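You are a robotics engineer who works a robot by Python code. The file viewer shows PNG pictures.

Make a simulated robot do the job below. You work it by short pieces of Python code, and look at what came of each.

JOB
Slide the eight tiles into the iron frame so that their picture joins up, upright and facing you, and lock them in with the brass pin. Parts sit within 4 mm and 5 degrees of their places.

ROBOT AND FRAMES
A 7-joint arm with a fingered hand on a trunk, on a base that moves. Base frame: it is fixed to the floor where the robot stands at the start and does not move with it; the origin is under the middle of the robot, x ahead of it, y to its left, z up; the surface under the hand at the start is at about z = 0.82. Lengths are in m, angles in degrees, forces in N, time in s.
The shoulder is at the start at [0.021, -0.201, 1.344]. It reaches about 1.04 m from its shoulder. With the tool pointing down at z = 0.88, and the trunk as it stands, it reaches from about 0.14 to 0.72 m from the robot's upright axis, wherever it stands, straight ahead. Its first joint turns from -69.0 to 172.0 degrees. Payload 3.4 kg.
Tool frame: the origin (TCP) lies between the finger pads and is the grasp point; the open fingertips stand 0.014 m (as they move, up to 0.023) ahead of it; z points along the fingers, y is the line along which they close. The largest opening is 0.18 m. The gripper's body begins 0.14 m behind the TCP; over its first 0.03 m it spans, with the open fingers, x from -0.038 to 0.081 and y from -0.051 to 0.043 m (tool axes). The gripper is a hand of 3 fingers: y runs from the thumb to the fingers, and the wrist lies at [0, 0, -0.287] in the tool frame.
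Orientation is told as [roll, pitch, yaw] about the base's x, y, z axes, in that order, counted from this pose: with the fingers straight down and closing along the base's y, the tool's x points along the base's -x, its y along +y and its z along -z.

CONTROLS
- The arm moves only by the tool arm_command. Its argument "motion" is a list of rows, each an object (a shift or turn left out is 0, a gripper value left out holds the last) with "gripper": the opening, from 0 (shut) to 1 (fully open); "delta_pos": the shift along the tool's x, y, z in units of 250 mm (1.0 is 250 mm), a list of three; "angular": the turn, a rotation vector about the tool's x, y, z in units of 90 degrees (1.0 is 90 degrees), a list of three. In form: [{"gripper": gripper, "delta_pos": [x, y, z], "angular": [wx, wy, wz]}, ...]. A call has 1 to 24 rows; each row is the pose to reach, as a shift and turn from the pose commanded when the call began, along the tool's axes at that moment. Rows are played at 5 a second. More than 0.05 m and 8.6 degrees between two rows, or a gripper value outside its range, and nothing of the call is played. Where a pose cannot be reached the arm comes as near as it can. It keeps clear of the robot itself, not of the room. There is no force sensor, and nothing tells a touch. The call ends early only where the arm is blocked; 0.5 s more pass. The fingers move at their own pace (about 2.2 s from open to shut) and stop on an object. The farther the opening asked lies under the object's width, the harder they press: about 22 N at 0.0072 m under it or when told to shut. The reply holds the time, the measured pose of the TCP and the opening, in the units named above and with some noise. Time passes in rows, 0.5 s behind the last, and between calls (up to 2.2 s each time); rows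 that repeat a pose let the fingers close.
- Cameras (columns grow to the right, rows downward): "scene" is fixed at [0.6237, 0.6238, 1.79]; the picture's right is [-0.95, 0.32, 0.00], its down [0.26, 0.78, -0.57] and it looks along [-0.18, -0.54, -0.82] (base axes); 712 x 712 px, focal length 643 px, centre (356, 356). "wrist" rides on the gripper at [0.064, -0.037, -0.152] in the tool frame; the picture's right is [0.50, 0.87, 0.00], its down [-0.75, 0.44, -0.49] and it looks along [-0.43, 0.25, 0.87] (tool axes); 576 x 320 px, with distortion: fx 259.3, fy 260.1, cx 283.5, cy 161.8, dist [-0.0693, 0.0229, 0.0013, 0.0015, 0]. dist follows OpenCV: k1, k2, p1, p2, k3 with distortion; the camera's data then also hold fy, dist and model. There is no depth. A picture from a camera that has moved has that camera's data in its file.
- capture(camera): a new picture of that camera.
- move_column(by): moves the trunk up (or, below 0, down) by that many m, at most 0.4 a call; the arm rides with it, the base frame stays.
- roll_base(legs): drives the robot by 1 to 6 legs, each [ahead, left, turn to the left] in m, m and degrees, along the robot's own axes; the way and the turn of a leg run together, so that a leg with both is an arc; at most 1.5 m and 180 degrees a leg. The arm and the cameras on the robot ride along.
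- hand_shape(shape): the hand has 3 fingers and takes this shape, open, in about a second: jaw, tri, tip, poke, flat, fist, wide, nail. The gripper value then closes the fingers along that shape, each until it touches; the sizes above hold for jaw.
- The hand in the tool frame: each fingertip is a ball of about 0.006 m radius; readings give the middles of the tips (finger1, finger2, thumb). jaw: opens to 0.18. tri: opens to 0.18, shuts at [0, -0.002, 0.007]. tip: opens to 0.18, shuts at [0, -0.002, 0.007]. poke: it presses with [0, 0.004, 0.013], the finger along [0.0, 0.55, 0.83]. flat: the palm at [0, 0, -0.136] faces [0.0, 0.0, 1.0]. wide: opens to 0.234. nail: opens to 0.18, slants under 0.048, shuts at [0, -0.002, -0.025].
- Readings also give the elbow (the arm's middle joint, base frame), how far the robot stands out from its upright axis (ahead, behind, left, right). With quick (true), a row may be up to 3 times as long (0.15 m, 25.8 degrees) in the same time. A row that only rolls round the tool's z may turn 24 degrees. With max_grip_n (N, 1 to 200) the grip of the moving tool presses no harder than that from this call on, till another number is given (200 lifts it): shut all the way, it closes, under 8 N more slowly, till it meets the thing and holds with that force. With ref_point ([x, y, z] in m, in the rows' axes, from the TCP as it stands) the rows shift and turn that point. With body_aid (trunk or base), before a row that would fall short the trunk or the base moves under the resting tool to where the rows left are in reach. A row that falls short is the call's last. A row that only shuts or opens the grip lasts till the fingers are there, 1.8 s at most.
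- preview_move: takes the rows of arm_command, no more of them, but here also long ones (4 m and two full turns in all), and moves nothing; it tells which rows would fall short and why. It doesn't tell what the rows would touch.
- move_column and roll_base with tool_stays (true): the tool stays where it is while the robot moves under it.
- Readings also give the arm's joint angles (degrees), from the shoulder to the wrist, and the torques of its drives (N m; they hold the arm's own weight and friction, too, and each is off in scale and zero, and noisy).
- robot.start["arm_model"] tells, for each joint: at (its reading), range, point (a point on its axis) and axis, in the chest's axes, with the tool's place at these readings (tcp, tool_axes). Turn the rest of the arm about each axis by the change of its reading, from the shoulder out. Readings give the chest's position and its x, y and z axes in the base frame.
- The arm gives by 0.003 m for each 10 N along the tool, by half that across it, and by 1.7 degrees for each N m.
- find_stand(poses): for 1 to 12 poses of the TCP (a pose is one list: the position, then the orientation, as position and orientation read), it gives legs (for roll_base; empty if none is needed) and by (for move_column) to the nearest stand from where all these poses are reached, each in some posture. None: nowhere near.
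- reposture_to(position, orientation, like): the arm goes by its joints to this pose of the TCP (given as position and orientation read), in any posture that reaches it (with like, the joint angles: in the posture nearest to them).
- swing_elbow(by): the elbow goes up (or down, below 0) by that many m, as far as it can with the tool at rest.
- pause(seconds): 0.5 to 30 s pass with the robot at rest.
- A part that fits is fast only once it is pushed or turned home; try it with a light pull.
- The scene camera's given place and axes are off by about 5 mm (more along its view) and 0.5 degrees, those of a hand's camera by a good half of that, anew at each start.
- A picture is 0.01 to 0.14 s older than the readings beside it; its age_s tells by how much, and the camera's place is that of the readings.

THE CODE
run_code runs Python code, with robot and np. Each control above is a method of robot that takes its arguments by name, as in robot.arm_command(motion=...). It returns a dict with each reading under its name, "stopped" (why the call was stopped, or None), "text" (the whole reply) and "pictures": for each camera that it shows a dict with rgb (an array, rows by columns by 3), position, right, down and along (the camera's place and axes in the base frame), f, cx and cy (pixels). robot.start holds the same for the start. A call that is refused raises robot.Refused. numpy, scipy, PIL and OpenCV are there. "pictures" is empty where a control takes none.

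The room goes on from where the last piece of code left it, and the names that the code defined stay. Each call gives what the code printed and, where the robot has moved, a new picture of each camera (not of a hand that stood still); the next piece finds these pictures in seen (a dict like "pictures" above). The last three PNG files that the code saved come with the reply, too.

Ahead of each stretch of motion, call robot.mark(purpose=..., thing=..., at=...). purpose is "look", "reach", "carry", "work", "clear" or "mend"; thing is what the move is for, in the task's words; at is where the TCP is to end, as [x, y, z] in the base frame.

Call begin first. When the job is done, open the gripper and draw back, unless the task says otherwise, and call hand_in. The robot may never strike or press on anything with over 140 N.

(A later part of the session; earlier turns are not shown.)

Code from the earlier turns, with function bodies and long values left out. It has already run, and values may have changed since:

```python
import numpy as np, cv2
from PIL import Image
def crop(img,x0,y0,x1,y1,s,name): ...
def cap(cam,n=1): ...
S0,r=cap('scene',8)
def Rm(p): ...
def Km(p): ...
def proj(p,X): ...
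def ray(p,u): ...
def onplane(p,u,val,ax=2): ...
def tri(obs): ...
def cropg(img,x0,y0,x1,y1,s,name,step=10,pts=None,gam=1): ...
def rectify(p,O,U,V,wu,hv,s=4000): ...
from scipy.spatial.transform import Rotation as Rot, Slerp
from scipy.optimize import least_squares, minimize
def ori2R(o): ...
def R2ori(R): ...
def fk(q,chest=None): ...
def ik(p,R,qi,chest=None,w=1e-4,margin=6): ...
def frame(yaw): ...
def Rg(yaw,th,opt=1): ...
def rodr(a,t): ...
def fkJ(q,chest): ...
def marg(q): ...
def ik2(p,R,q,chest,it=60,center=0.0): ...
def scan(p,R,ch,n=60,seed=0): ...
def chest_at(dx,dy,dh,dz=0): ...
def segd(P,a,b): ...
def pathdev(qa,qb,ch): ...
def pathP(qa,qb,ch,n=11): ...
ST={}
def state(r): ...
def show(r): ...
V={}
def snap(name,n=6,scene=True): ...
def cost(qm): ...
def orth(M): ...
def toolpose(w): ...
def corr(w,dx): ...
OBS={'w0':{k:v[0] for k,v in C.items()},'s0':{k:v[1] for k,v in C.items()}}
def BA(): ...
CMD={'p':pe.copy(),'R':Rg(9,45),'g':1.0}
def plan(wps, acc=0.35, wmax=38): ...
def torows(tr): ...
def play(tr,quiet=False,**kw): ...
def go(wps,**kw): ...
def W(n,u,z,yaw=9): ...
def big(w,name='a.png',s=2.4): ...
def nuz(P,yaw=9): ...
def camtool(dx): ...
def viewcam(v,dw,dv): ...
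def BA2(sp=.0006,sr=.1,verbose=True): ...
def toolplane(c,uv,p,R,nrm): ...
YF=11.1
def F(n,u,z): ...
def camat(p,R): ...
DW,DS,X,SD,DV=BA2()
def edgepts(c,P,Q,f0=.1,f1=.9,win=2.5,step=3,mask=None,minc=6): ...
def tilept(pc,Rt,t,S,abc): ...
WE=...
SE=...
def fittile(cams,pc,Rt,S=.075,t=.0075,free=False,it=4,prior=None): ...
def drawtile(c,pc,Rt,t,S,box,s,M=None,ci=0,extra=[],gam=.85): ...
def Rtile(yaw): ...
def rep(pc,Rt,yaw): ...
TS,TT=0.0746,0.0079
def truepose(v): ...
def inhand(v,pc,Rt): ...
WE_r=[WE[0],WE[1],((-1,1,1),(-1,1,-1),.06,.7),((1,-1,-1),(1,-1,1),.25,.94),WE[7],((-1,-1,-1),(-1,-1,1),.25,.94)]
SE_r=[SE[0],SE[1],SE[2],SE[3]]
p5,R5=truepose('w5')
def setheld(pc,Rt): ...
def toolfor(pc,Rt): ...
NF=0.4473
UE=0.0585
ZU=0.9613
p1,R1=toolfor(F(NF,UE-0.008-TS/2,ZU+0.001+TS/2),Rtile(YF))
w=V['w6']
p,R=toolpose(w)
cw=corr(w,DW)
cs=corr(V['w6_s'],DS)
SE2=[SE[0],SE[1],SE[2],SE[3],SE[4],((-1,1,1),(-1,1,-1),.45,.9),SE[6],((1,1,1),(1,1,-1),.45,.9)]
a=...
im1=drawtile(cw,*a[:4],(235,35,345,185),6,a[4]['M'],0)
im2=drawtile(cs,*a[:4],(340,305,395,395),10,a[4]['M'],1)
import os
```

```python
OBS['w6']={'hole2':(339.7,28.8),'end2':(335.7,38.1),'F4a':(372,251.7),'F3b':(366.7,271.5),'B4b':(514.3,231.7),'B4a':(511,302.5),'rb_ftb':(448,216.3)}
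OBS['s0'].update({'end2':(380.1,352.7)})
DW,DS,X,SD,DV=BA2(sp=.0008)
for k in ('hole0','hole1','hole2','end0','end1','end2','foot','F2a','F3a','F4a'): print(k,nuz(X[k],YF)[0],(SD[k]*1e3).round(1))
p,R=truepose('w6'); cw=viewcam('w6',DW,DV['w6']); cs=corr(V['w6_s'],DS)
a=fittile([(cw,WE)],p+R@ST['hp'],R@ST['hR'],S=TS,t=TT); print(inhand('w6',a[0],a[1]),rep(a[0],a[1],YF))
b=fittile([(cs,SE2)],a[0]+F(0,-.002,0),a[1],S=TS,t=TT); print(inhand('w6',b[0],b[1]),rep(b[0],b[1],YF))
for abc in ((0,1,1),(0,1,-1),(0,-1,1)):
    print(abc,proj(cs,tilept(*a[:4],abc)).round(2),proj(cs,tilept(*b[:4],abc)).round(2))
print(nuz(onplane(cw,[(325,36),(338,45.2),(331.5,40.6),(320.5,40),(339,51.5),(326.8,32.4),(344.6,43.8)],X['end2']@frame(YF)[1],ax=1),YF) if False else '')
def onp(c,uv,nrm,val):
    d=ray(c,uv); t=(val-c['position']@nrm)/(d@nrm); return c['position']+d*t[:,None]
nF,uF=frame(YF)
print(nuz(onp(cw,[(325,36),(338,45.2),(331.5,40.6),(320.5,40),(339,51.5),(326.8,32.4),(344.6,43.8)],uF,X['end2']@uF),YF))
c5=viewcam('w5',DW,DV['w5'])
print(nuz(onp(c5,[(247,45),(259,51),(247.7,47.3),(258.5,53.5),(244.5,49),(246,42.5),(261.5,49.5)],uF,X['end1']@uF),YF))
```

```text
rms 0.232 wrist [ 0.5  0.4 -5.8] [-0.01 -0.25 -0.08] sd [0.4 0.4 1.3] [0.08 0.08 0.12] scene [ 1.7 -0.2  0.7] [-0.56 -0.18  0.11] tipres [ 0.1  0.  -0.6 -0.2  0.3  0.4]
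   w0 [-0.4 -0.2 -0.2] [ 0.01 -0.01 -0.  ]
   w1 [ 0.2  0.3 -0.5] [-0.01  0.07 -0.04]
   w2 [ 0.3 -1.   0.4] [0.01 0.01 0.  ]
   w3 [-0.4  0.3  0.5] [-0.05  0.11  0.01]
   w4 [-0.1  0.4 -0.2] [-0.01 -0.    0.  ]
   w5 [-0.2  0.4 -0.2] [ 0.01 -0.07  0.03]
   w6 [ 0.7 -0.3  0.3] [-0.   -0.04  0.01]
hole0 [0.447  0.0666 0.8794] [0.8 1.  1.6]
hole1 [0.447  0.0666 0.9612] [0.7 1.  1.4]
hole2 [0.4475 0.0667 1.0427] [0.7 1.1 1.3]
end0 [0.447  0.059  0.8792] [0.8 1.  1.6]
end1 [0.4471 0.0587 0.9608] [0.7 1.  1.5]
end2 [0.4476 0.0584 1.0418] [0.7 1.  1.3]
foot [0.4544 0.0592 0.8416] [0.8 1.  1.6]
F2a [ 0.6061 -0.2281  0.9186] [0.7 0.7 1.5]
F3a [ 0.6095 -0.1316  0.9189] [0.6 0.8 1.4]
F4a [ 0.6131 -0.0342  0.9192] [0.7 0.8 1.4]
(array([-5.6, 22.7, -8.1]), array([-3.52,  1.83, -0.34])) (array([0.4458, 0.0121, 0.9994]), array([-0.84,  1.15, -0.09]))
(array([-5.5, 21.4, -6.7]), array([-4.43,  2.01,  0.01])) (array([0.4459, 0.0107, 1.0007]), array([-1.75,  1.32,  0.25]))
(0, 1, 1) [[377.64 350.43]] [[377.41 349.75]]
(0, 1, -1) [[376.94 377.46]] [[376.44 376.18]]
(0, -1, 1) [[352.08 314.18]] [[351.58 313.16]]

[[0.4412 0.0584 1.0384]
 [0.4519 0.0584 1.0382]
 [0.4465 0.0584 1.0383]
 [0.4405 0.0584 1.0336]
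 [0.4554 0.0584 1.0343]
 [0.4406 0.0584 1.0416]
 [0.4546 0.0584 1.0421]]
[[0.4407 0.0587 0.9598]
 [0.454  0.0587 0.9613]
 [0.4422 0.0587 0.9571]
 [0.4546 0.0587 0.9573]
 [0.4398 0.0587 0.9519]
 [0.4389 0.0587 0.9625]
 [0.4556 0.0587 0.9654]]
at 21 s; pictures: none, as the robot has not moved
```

```python
NF=0.4472; UE=0.0586; ZCU=0.9997; ZCL=0.9180
def rv(d): return Rot.from_rotvec(np.radians(d)).as_matrix()
pc=a[0]+F(0,-0.0004,0.0003); Rt=a[1]@rv([-.2,0,0]); setheld(pc,Rt)
p1,R1=toolfor(F(NF+0.0004,UE-0.005-TS/2,ZCU+0.0002),Rtile(YF)@rv([.4,-.35,0]))
p2,R2=toolfor(F(NF+0.0006,UE+0.011-TS/2,ZCU+0.0002),Rtile(YF)@rv([.7,-.5,0]))
print(nuz(CMD['p'],YF),nuz(p1,YF),nuz(p2,YF))
robot.mark(purpose='work',thing='tile with the first A',at=(p2+F(0,.04,0)).tolist())
r=go([dict(p=p1,R=R1,v=.015),dict(p=p2,R=R2,v=.025)])
w=snap('w7')
def check(v,SEx=None,name='a.png',E=None):
    w=V[v]; p,R=toolpose(w); cw=corr(w,DW); cs=corr(V[v+'_s'],DS)
    a=fittile([(cw,E or WE)],p+R@ST['hp'],R@ST['hR'],S=TS,t=TT); print('in hand',inhand(v,a[0],a[1]),'world',rep(a[0],a[1],YF),a[4]['rms'],'tool-cmd',((nuz(p,YF)-nuz(CMD['p'],YF))[0]*1e3).round(1))
    u=proj(cs,a[0])[0].astype(int)
    im1=drawtile(cw,*a[:4],(235,5,365,185),5,a[4]['M'],0); im2=drawtile(cs,*a[:4],(u[0]-32,u[1]-45,u[0]+33,u[1]+45),10,a[4]['M'],1)
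    os.remove('tmp.png'); Image.fromarray(np.hstack([im1,im2])).save(name); return a
a=check('w7')
```

```text
[[ 0.4525 -0.0106  1.0057]] [[ 0.4542 -0.0061  1.0056]] [[0.4544 0.0098 1.0055]]
t 22.9 stop None pos [0.4427, 0.0973, 1.0063] ori [3.7, 49.2, -76.0] gap 0.0177 
  q [46.1, 51.7, -65.5, 133.6, 77.6, -51.7, 67.2] elbow [0.3422, -0.4565, 1.171] 
  tq [10.32, 4.79, 11.8, 3.1, -0.76, 1.36, 0.12] tips [[0.0048, 0.0015, 0.0032], [-0.0043, 0.0012, 0.0042], [-0.0001, -0.0128, 0.0045]]
  rows 8 cam-cmd mm [-1.3  0.2  0.8] deg [-0.13  0.21 -0.33]
in hand (array([-6.1, 22.9, -9.1]), array([-4.33,  1.32, -0.05])) world (array([0.4491, 0.0335, 0.9986]), array([-0.22, -1.1 ,  0.14])) 0.23 tool-cmd [0.6 0.2 0.8]
at 23 s; pictures: scene, wrist, a.png
```

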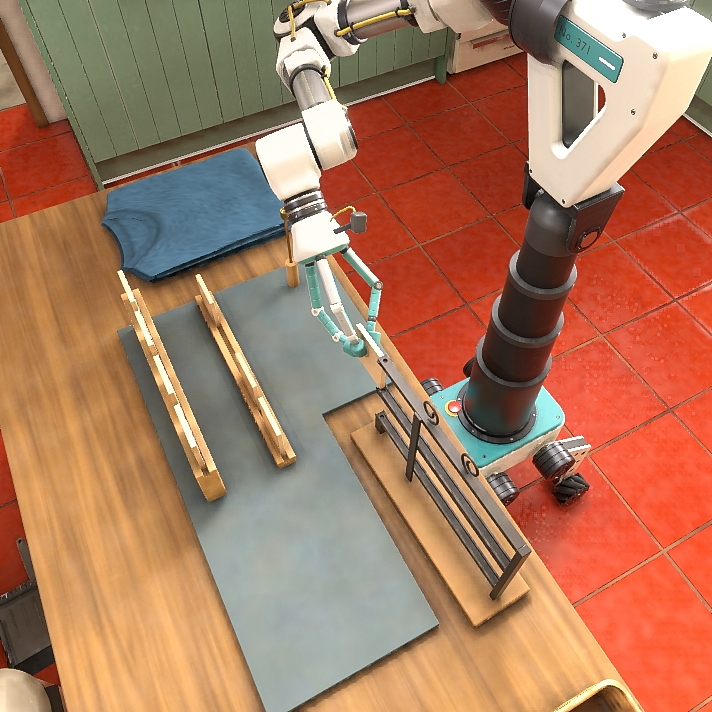

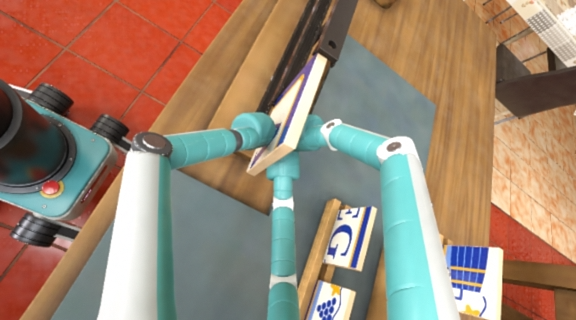

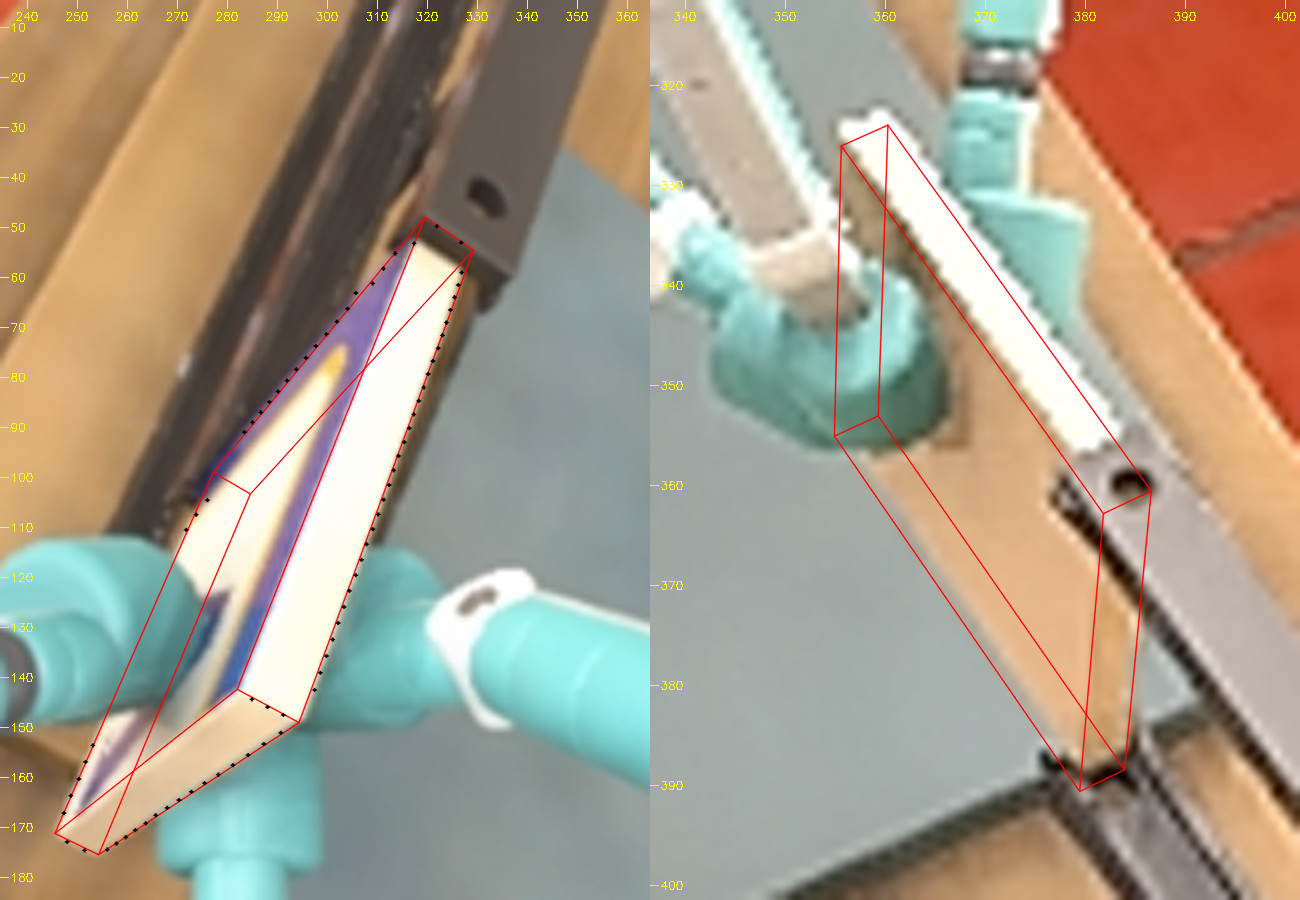

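```python
a_=cropg(V['w7_s']['rgb'],360,340,405,435,11,'a.png',step=5,gam=.8); b_=cropg(V['w6_s']['rgb'],360,340,405,435,11,'a.png',step=5,gam=.8); Image.fromarray(np.hstack([b_,a_])).save('a.png')
cropg(V['w7']['rgb'],260,30,350,120,11,'b.png',gam=.6,step=5)
cs0=corr(S0,DS)
print(nuz(onplane(cs0,[(349,430.5),(471,621.5),(526.7,584.5)],0.8416),YF))
print(nuz(onplane(cs0,[(513.5,545.5),(522.7,539.5),(519,552),(527.5,546.5),(375.7,354.8),(384.3,351)],1.0423),YF))
# frame tracking by image patches
PATCH=[((383.4,356.5),1.0425,3),((380.5,413.2),0.8795,4),((349,430.5),0.8416,6),((471,621.5),0.8416,7),((526.7,584.5),0.8416,6),((521,547),1.0423,7),((490,594),0.8416,5),((408,477),0.8416,5),((378.5,429),0.8416,4),((415,413),1.0423,4),((467,460),1.06,9)]
PX=np.array([onplane(cs0,[u],z)[0] for u,z,_ in PATCH])
FR={'d':np.zeros(3)}
def fmove(d,P):
    c=F(NF,UE,0); return c+(np.atleast_2d(P)-c)@rv([0,0,d[2]]).T+F(d[0],d[1],0)
def track(img,d0=None,skip=(),verbose=True):
    g0=S0['rgb'].astype(np.float32); g=img.astype(np.float32); d=FR['d'] if d0 is None else d0
    for it in range(2):
        U=[];I=[]
        for i,(u,z,h) in enumerate(PATCH):
            if i in skip: continue
            up=proj(cs0,fmove(d,PX[i]))[0]; k=6; Wn=7 if it==0 else 2
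            def sub(im,c,h): 
                xx,yy=np.meshgrid(np.arange(-h*k,h*k+1)/k+c[0],np.arange(-h*k,h*k+1)/k+c[1]); return cv2.remap(im,xx.astype(np.float32),yy.astype(np.float32),cv2.INTER_CUBIC)
            m=cv2.matchTemplate(sub(g,up,h+Wn),sub(g0,u,h),cv2.TM_CCOEFF_NORMED); j=np.unravel_index(m.argmax(),m.shape)
            if m.max()>.75: U.append(up+(np.array(j[::-1])/k-Wn)); I.append(i)
        s=least_squares(lambda d:(proj(cs0,fmove(d,PX[I]))-U).ravel(),d,x_scale=[1e-3,1e-3,.1],loss='cauchy',f_scale=.3); d=s.x
    if verbose: print('frame moved mm',(d[:2]*1e3).round(1),'deg',d[2].round(2),'res',dict(zip(I,s.fun.reshape(-1,2).round(1).tolist())))
    return d
track(V['w6_s']['rgb']); d=track(V['w7_s']['rgb'])
```

```text
[[0.497  0.0511 0.8416]
 [0.4953 0.3959 0.8416]
 [0.3966 0.3942 0.8416]]
[[0.4529 0.372  1.0423]
 [0.4391 0.3716 1.0423]
 [0.452  0.3813 1.0423]
 [0.4394 0.381  1.0423]
 [0.4551 0.0587 1.0423]
 [0.4413 0.0591 1.0423]]
frame moved mm [ 0.1 -0. ] deg 0.02 res {0: [-0.0, 0.0], 1: [-0.0, 0.0], 2: [-0.0, -0.2], 3: [0.0, 0.0], 4: [0.0, 0.0], 5: [0.0, 0.0], 6: [0.0, 0.0], 7: [-0.0, 0.0], 8: [-0.0, 0.0], 9: [-0.0, 0.0], 10: [0.0, 0.0]}
frame moved mm [1.3 5.8] deg 0.22 res {0: [0.0, -0.3], 1: [0.0, 0.2], 2: [0.0, 0.2], 3: [0.0, -0.1], 4: [-0.2, -0.1], 5: [0.0, 0.0], 6: [0.0, 0.0], 7: [-0.2, 0.0], 8: [0.3, 0.0], 9: [0.0, 0.0], 10: [0.0, 0.0]}
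at 23 s; pictures: a.png, b.png
```

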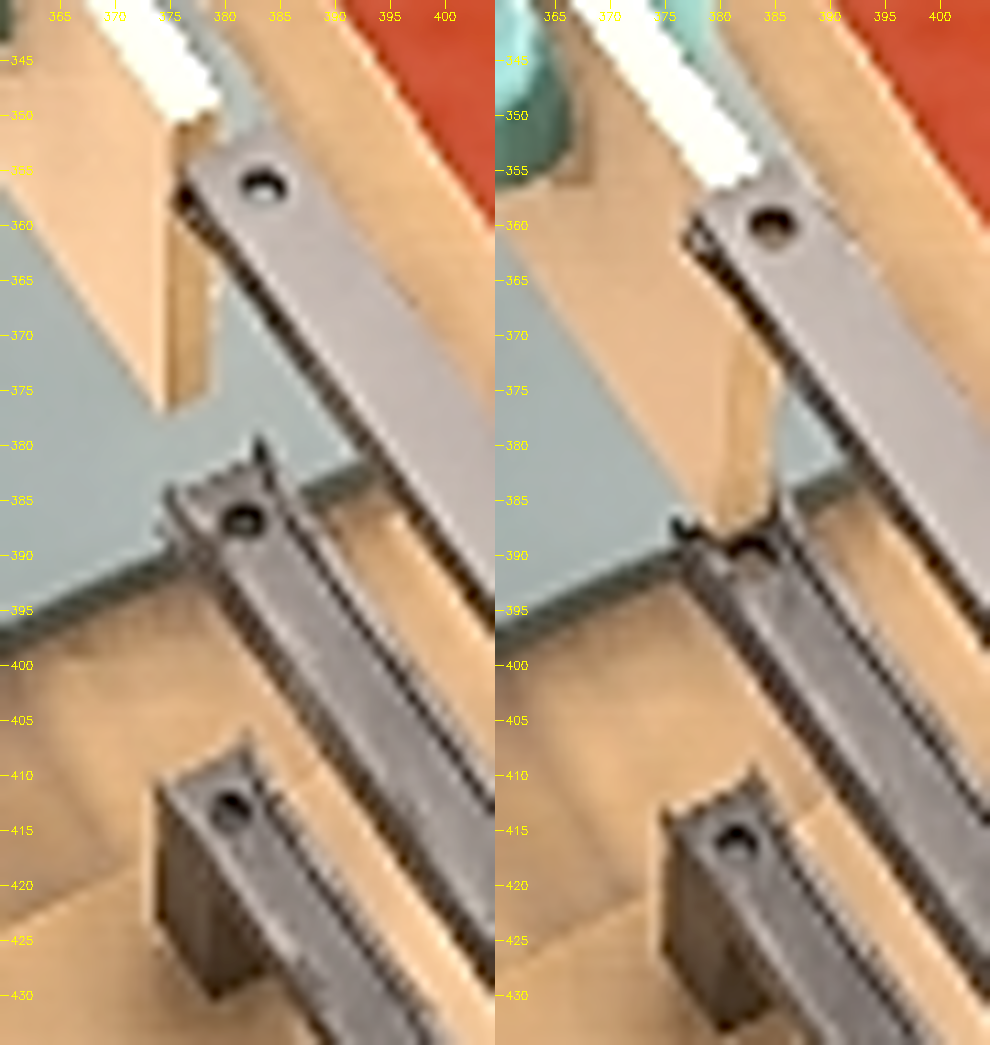

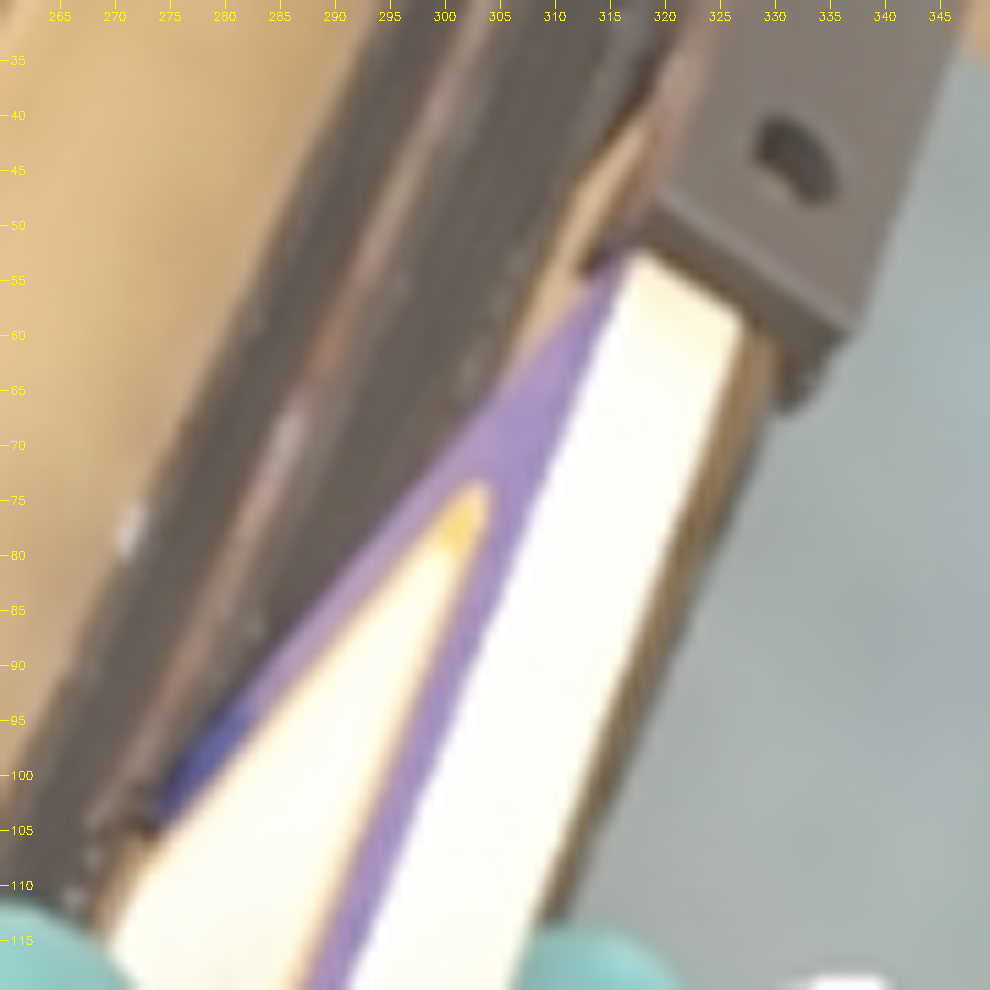

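```python
FR['d']=d
H=lambda k:fmove(FR['d'],X[k])[0]
def anchor(v,obs,d):
    # small shift of the wrist view so that frame marks fall where they are seen
    P=np.array([fmove(d,X[k])[0] for k in obs]); U=np.array(list(obs.values()))
    f=lambda x:np.r_[(proj(viewcam(v,DW,x),P)-U).ravel(),x[:3]/.0008*.3,x[3:]/np.radians(.1)*.3]
    s=least_squares(f,np.zeros(6),x_scale=1e-3); DV[v]=s.x; print(v,'anchor',(s.x[:3]*1e3).round(1),s.fun[:U.size].round(1))
anchor('w7',{'hole2':(331.8,44.3),'end2':(327.8,53.5)},d)
WE_in=[e for i,e in enumerate(WE) if i not in(1,3)]; WE_in[0]=((1,-1,1),(1,1,1),.06,.85); WE_in[1]=((-1,1,1),(-1,1,-1),.15,.75)
SE_in=[((1,-1,1),(1,1,1),.08,.75),((-1,-1,1),(-1,1,1),.08,.75),SE[2],((1,1,-1),(1,-1,-1),.2,.55),((-1,1,1),(-1,1,-1),.6,.85),SE[6],((1,1,1),(1,1,-1),.55,.9)]
ims=[]
for v,E,Es in (('w5',WE,SE),('w6',WE,SE2),('w7',WE_in,SE_in)):
    p,R=truepose(v); cw=viewcam(v,DW,DV[v]); cs=corr(V[v+'_s'],DS)
    a=fittile([(cw,E)],p+R@ST['hp'],R@ST['hR'],S=TS,t=TT); print(v,'wrist',inhand(v,a[0],a[1]),rep(a[0],a[1],YF))
    rr=a[0]-cw['position']; rr/=np.linalg.norm(rr)
    b=fittile([(cw,E),(cs,Es)],a[0]-rr*.0012,a[1],S=TS-.0004,t=TT,free=True); print('   joint',inhand(v,b[0],b[1]),rep(b[0],b[1],YF),round(b[2],4),round(b[3],4),{k:v for k,v in b[4].items() if k!='M'})
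    print('   lead top/bot',nuz([tilept(*b[:4],(0,1,1)),tilept(*b[:4],(0,1,-1))],YF).tolist())
    u=proj(cs,b[0])[0].astype(int); ims.append(drawtile(cs,*b[:4],(u[0]-22,u[1]-42,u[0]+23,u[1]+42),11,b[4]['M'],1))
os.remove('tmp.png'); Image.fromarray(np.hstack(ims)).save('a.png')
print(nuz(H('end1'),YF),nuz(H('hole1'),YF))
```

```text
w7 anchor [-0.4 -0.1  0. ] [-0.  -0.3 -0.   0.3]
w5 wrist (array([-4.6, 22.9, -7.8]), array([-2.48,  0.95, -0.05])) (array([ 0.4946, -0.0259,  1.0226]), array([-2.5 ,  0.86, -0.22]))
   joint (array([-4.6, 22.5, -7.6]), array([-2.63,  1.03, -0.18])) (array([ 0.4946, -0.0262,  1.0228]), array([-2.65,  0.95, -0.34])) 0.0079 0.0744 {'rms': np.float64(0.26), 'bias': array([0.1 , 0.05]), 'sd': array([0.06, 0.19, 0.23, 0.17, 0.15, 0.13])}
   lead top/bot [[0.4955, 0.0126, 1.0583], [0.4942, 0.0092, 0.984]]
w6 wrist (array([-5.6, 22.7, -8.2]), array([-3.53,  1.82, -0.33])) (array([0.4458, 0.0121, 0.9993]), array([-0.85,  1.14, -0.09]))
   joint (array([-5.8, 22. , -6.9]), array([-3.65,  1.86, -0.37])) (array([0.4456, 0.0113, 1.0005]), array([-0.97,  1.19, -0.13])) 0.0076 0.0739 {'rms': np.float64(0.21), 'bias': array([0.18, 0.17]), 'sd': array([0.05, 0.13, 0.17, 0.14, 0.13, 0.12])}
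   lead top/bot [[0.4465, 0.0489, 1.0368], [0.4449, 0.0477, 0.9629]]
w7 wrist (array([-6.3, 22.6, -8.1]), array([-4.24,  1.21, -0.09])) (array([0.4485, 0.0332, 0.9996]), array([-0.12, -1.2 ,  0.11]))
   joint (array([-6.6, 21.8, -6.7]), array([-4.3 ,  1.43,  0.01])) (array([0.4481, 0.0323, 1.0009]), array([-0.18, -1.  ,  0.22])) 0.0076 0.0739 {'rms': np.float64(0.14), 'bias': array([0.14, 0.12]), 'sd': array([0.05, 0.16, 0.2 , 0.17, 0.13, 0.13])}
   lead top/bot [[0.4474, 0.0693, 1.0377], [0.4487, 0.0691, 0.9638]]
[[0.4484 0.0645 0.9608]] [[0.4483 0.0723 0.9612]]
at 23 s; pictures: a.png
```

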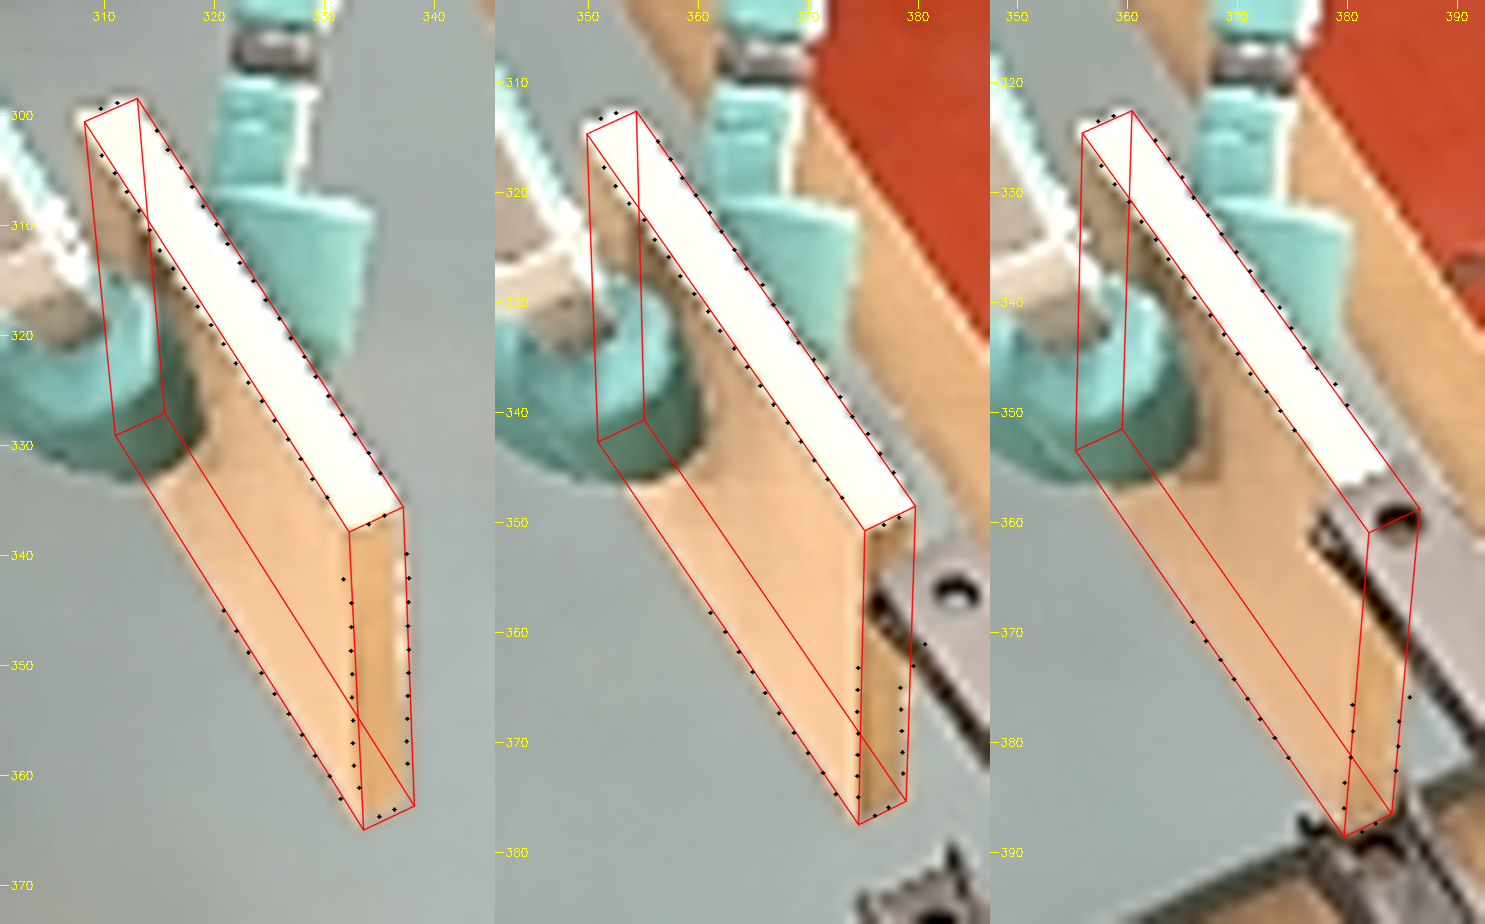

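```python
TS,TT=0.0741,0.0077
setheld(b[0],b[1])
def ft(depth,zc,dn=0,rot=(0,0,0)):
    # tile pose with its leading edge 'depth' inside the mouth of the frame as it now stands
    d=FR['d']; return fmove(d,F(NF+dn,UE+depth-TS/2,zc))[0],Rtile(YF+d[2])@rv(rot)
p1,R1=toolfor(*ft(0.005,0.9996,0,(.1,0,0))); p2,R2=toolfor(*ft(0.014,0.9996,0.0002,(.3,-.1,0)))
print(nuz([CMD['p'],p1,p2],YF))
robot.mark(purpose='work',thing='tile with the first A',at=(p2+F(0,.036,0)).tolist())
tr=[(p1,R1,0.0)]; old=dict(CMD); CMD.update(p=p1,R=R1); tr+=plan([dict(p=p2,R=R2,v=.015)]); CMD.update(old)
r=play(tr); w=snap('w8'); d=track(V['w8_s']['rgb'])
a_=cropg(V['w8_s']['rgb'],350,325,405,425,9,'a.png',step=5,gam=.8); b_=cropg(V['w8']['rgb'],240,25,350,175,6,'a.png',gam=.7); Image.fromarray(np.hstack([b_,a_])).save('a.png')
```

```text
[[0.4544 0.0098 1.0055]
 [0.4549 0.0099 1.0039]
 [0.4551 0.0189 1.0039]]
t 24.3 stop None pos [0.4428, 0.1064, 1.003] ori [2.7, 49.6, -76.2] gap 0.0177 
  q [46.3, 50.2, -65.8, 132.4, 78.2, -52.0, 67.0] elbow [0.3491, -0.4481, 1.1688] 
  tq [10.78, 5.29, 11.79, 3.09, -0.71, 0.98, 0.18] tips [[0.0048, 0.0015, 0.0032], [-0.0043, 0.0012, 0.0042], [-0.0001, -0.0128, 0.0045]]
  rows 5 cam-cmd mm [-0.1  0.3 -0.9] deg [-0.2  -0.03  0.23]
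frame moved mm [1.3 5.8] deg 0.23 res {0: [0.0, -0.5], 1: [0.0, 0.2], 2: [0.0, 0.2], 3: [-0.0, -0.2], 4: [-0.0, -0.2], 5: [-0.0, 0.2], 6: [-0.0, 0.0], 7: [-0.2, 0.0], 8: [0.3, -0.0], 9: [0.0, 0.0], 10: [-0.0, 0.0]}
at 24 s; pictures: scene, wrist, a.png
```

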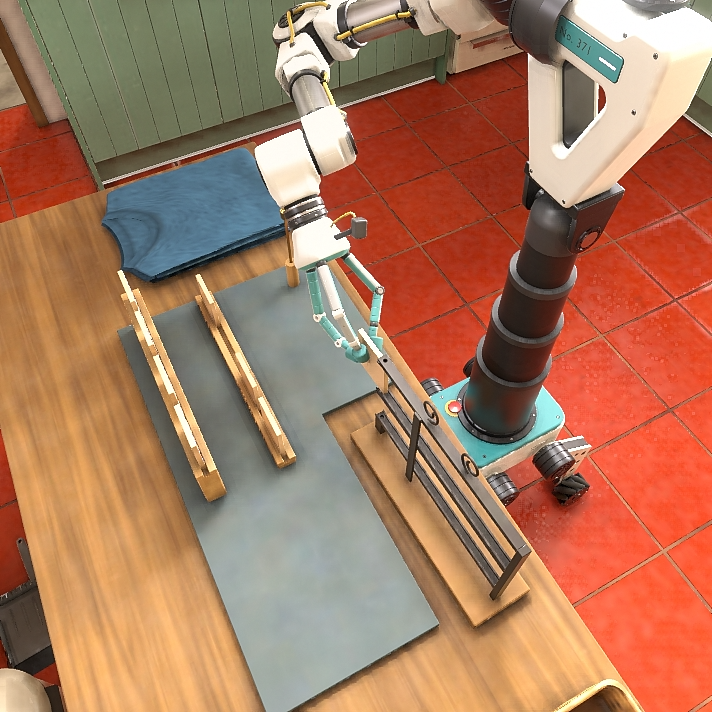

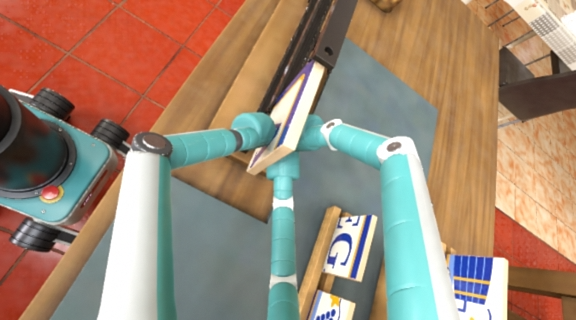

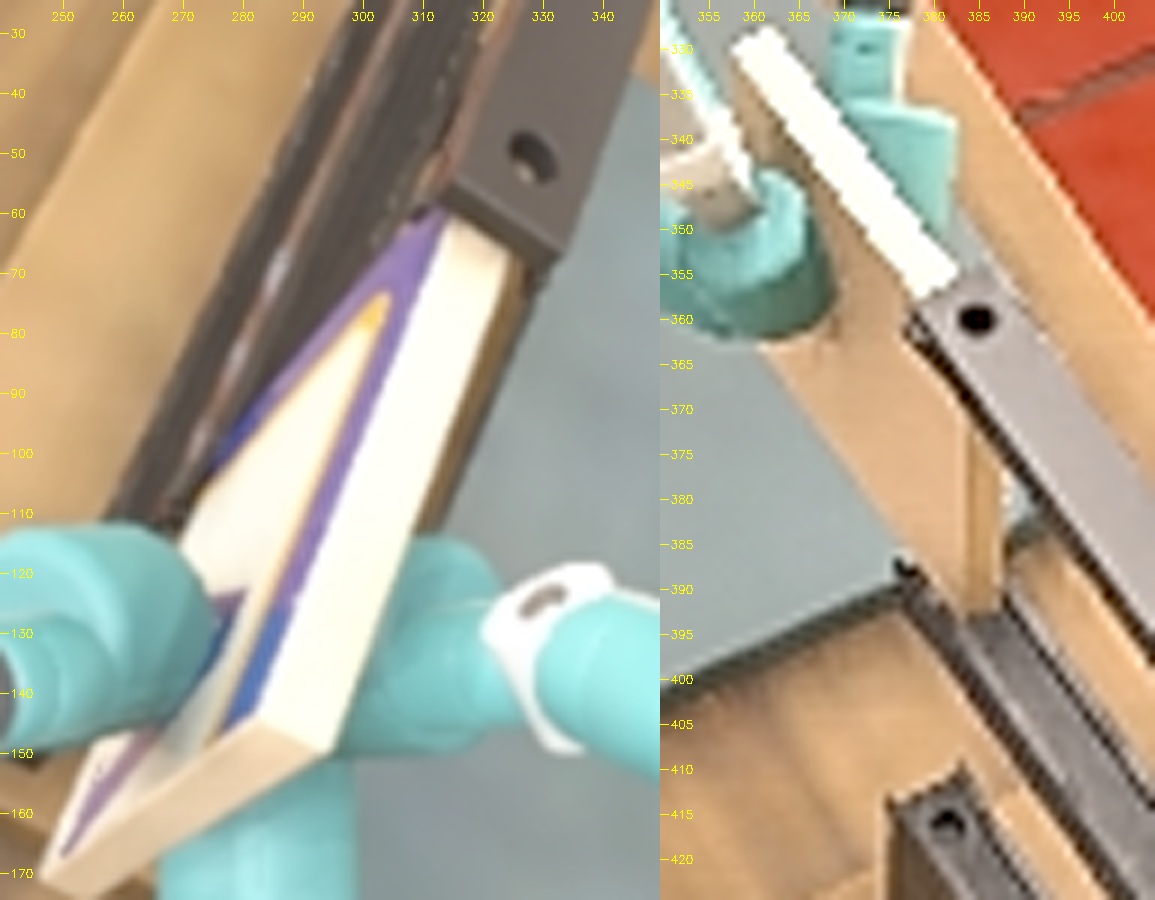

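```python
anchor('w8',{'hole2':(328.3,50.6),'end2':(323.8,60.7)},FR['d'])
def joint(v,E,Es,name='a.png',depth=None):
    p,R=truepose(v); cw=viewcam(v,DW,DV.get(v,np.zeros(6))); cs=corr(V[v+'_s'],DS)
    a=fittile([(cw,E)],p+R@ST['hp'],R@ST['hR'],S=TS,t=TT); print(v,'wrist',inhand(v,a[0],a[1]),rep(a[0],a[1],YF+FR['d'][2]),a[4]['rms'])
    b=fittile([(cw,E),(cs,Es)],a[0],a[1],S=TS,t=TT); print('   joint',inhand(v,b[0],b[1]),rep(b[0],b[1],YF+FR['d'][2]),b[4]['rms'],b[4]['bias'])
    print('   in frame (dn,depth,z) lead top/bot',inframe([tilept(*b[:4],(0,1,1)),tilept(*b[:4],(0,1,-1))]).tolist(),'tool-cmd',((nuz(p,YF)-nuz(CMD['p'],YF))[0]*1e3).round(1))
    u=proj(cs,b[0])[0].astype(int)
    im1=drawtile(cw,*b[:4],(235,5,365,185),5,b[4]['M'],0); im2=drawtile(cs,*b[:4],(u[0]-32,u[1]-45,u[0]+33,u[1]+45),10,b[4]['M'],1)
    os.remove('tmp.png'); Image.fromarray(np.hstack([im1,im2])).save(name); return b
def inframe(P):
    d=FR['d']; o=fmove(d,F(NF,UE,0))[0]; return ((np.atleast_2d(P)-o)@Rtile(YF+d[2])*1e3).round(1)
WE_in[0]=((1,-1,1),(1,1,1),.06,.7); WE_in[1]=((-1,1,1),(-1,1,-1),.22,.75)
b=joint('w8',WE_in,[((1,-1,1),(1,1,1),.08,.65),((-1,-1,1),(-1,1,1),.08,.65),SE[2],((1,1,-1),(1,-1,-1),.3,.55),((-1,1,1),(-1,1,-1),.5,.85),SE[6],((1,1,1),(1,1,-1),.55,.85)])
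```

```text
w8 anchor [-0.1  0.4  0.4] [-0.1 -0.   0.1 -0. ]
w8 wrist (array([-6.7, 21.6, -5.3]), array([-3.12,  1.28, -0.17])) (array([0.4489, 0.0389, 1.0007]), array([ 1.42, -0.37,  0.27])) 0.18
   joint (array([-6.5, 22. , -6.8]), array([-3.34,  1.6 ,  0.02])) (array([0.4492, 0.0394, 0.9992]), array([ 1.2 , -0.06,  0.47])) 0.2 [0.07 0.15]
   in frame (dn,depth,z) lead top/bot [[0.2, 13.1, 1037.0], [0.3, 14.6, 962.9]] tool-cmd [ 0.5 -0.2  0.6]
at 24 s; pictures: a.png
```

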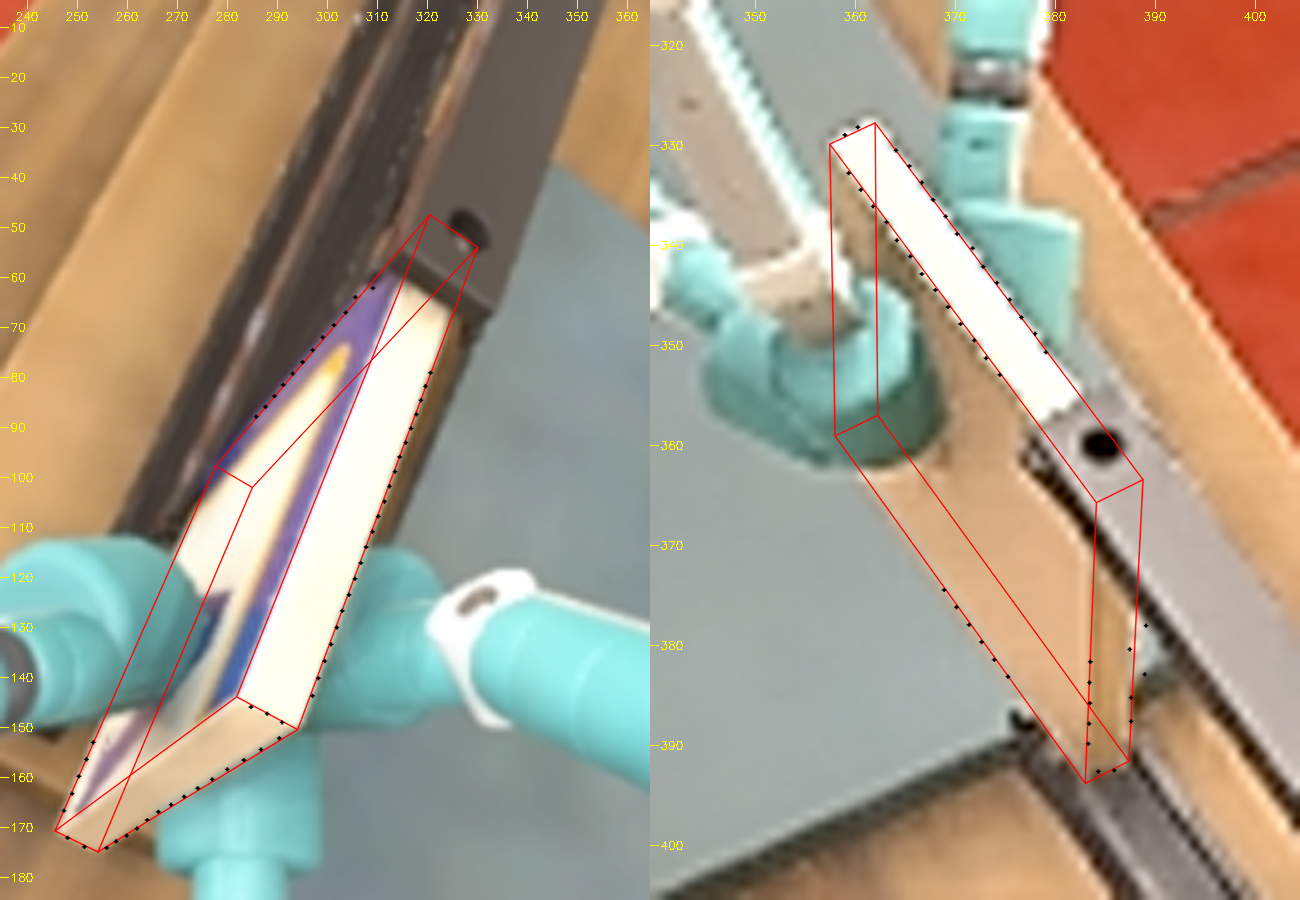

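```python
setheld(b[0],b[1]); ZCU=1.0001
p1,R1=toolfor(*ft(0.024,ZCU,0,(.2,0,0))); p2,R2=toolfor(*ft(0.048,ZCU,0,(.2,0,0)))
print(nuz([CMD['p'],p1,p2],YF))
robot.mark(purpose='work',thing='tile with the first A',at=p2.tolist())
r=go([dict(p=p1,R=R1,v=.025),dict(p=p2,R=R2,v=.04)]); w=snap('w9'); d=track(V['w9_s']['rgb'])
a_=cropg(V['w9_s']['rgb'],355,335,420,435,9,'a.png',step=5,gam=.8); b_=cropg(V['w9']['rgb'],235,35,350,185,6,'a.png',gam=.7); Image.fromarray(np.hstack([b_,a_])).save('a.png')
```

```text
[[0.4551 0.0189 1.0039]
 [0.4543 0.029  1.0051]
 [0.4542 0.053  1.0051]]
t 25.8 stop None pos [0.4357, 0.1386, 1.0063] ori [2.4, 48.7, -76.9] gap 0.0175 
  q [46.8, 45.0, -67.4, 132.2, 71.8, -54.1, 73.5] elbow [0.3639, -0.4191, 1.1508] 
  tq [10.83, 2.83, 11.61, 3.32, -0.72, 1.33, 0.15] tips [[0.0048, 0.0015, 0.0032], [-0.0043, 0.0012, 0.0042], [-0.0001, -0.0128, 0.0045]]
  rows 6 cam-cmd mm [ 0.2 -0.9  1.2] deg [-0.13  0.09  0.22]
frame moved mm [1.3 5.8] deg 0.23 res {0: [-0.2, -0.3], 1: [0.2, 0.2], 2: [0.0, 0.2], 3: [-0.0, -0.1], 4: [-0.0, -0.1], 5: [-0.0, 0.2], 6: [-0.0, -0.1], 7: [-0.0, 0.0], 8: [0.3, 0.0], 9: [-0.0, 0.0], 10: [-0.0, 0.0]}
at 26 s; pictures: scene, wrist, a.png
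```

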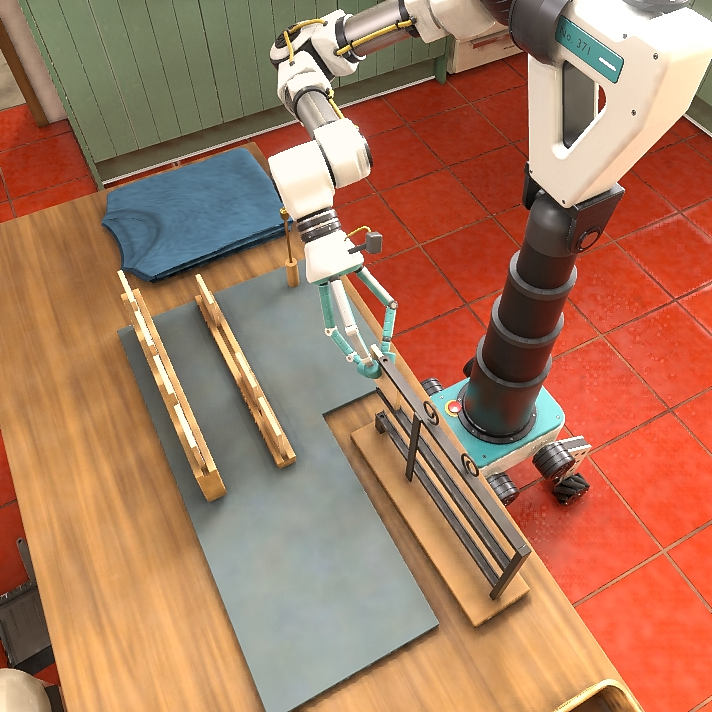

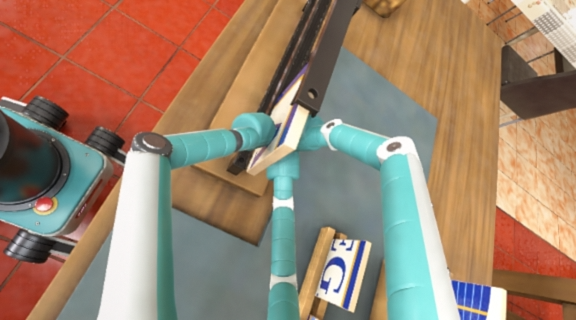

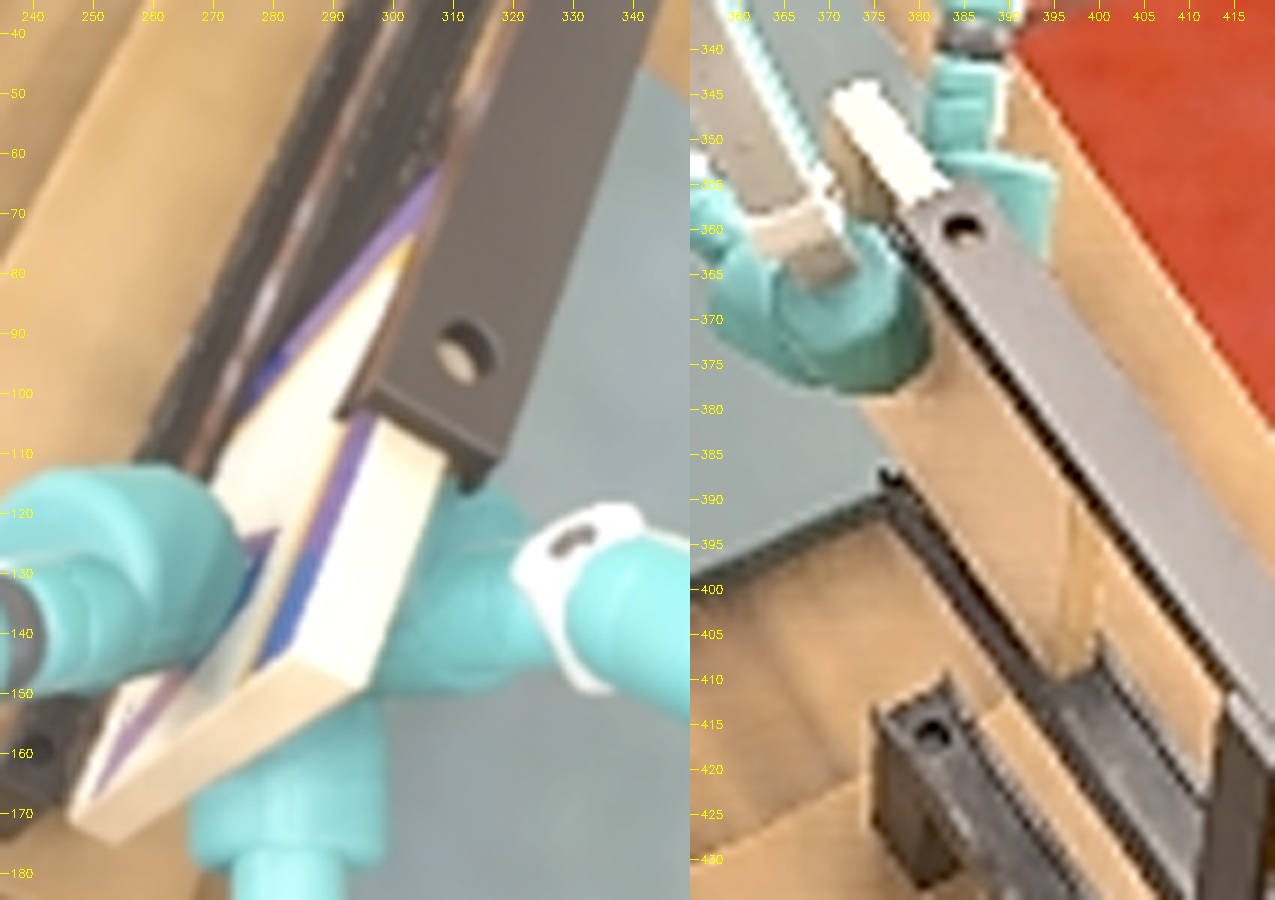

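```python
anchor('w9',{'hole2':(312.3,93.1),'end2':(307.5,105.7)},FR['d'])
WE_deep=[((1,-1,1),(1,1,1),.04,.27),((-1,1,1),(-1,1,-1),.35,.75),WE[4],WE[5],WE[6],WE[7]]
SE_deep=[((1,-1,1),(1,1,1),.06,.25),((-1,-1,1),(-1,1,1),.06,.25),SE[2],((-1,1,1),(-1,1,-1),.4,.8),SE[6],((1,1,1),(1,1,-1),.4,.8),((1,1,-1),(1,-1,-1),.75,.85)]
b=joint('w9',WE_deep,SE_deep,'a.png'); setheld(b[0],b[1])
robot.mark(purpose='clear',thing='tile with the first A',at=(CMD['p']+F(0,-.05,.02)).tolist())
r=play([(CMD['p'],CMD['R'],0.17)]); w=snap('w10')
DV['w10']=DV['w9']
b2=joint('w10',WE_deep,SE_deep,'b.png'); track(V['w10_s']['rgb'])
```

```text
w9 anchor [0.3 0.2 0. ] [ 0.1  0.3 -0.1 -0.2]
w9 wrist (array([-6.9, 21.1, -3.7]), array([-3.49,  1.49, -0.27])) (array([0.448 , 0.0722, 1.0034]), array([ 0.16, -0.15, -0.38])) 0.17
   joint (array([-6.5, 22. , -6.7]), array([-3.94,  1.84,  0.03])) (array([0.4486, 0.0732, 1.0004]), array([-0.29,  0.2 , -0.08])) 0.24 [0.1  0.19]
   in frame (dn,depth,z) lead top/bot [[0.0, 47.9, 1037.3], [-0.2, 47.5, 963.2]] tool-cmd [ 0.4 -0.4  0.8]
t 27.2 stop None pos [0.4353, 0.1386, 1.0066] ori [2.4, 48.8, -76.9] gap 0.0327 
  q [46.8, 45.0, -67.3, 132.2, 71.9, -54.0, 73.4] elbow [0.3626, -0.4202, 1.151] 
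  tq [11.04, 4.24, 11.63, 2.51, -0.78, 0.89, 0.1] tips [[0.0191, 0.0108, 0.0069], [-0.0183, 0.0113, 0.0071], [0.0003, -0.0221, 0.0067]]
  rows 1 cam-cmd mm [-0.2 -0.9  1.5] deg [-0.04  0.11  0.22]
w10 wrist (array([-6.4, 22. , -6.2]), array([-3.07,  1.7 , -1.37])) (array([0.4482, 0.0733, 1.0013]), array([ 0.7 ,  0.1 , -1.44])) 0.16
   joint (array([-6.1, 22.6, -8.1]), array([-3.3 ,  1.87, -1.2 ])) (array([0.4485, 0.074 , 0.9994]), array([ 0.46,  0.27, -1.26])) 0.27 [0.1  0.13]
   in frame (dn,depth,z) lead top/bot [[0.8, 48.1, 1036.8], [0.5, 48.7, 962.7]] tool-cmd [-0.1 -0.3  1.1]
frame moved mm [1.3 5.7] deg 0.24 res {0: [0.0, -0.5], 1: [0.2, 0.2], 2: [0.0, 0.2], 3: [-0.0, -0.2], 4: [0.0, -0.2], 5: [0.0, 0.2], 6: [0.0, 0.0], 7: [-0.2, 0.0], 8: [0.2, 0.0], 9: [-0.2, 0.0], 10: [0.0, 0.0]}
at 27 s; pictures: scene, wrist, a.png, b.png
```

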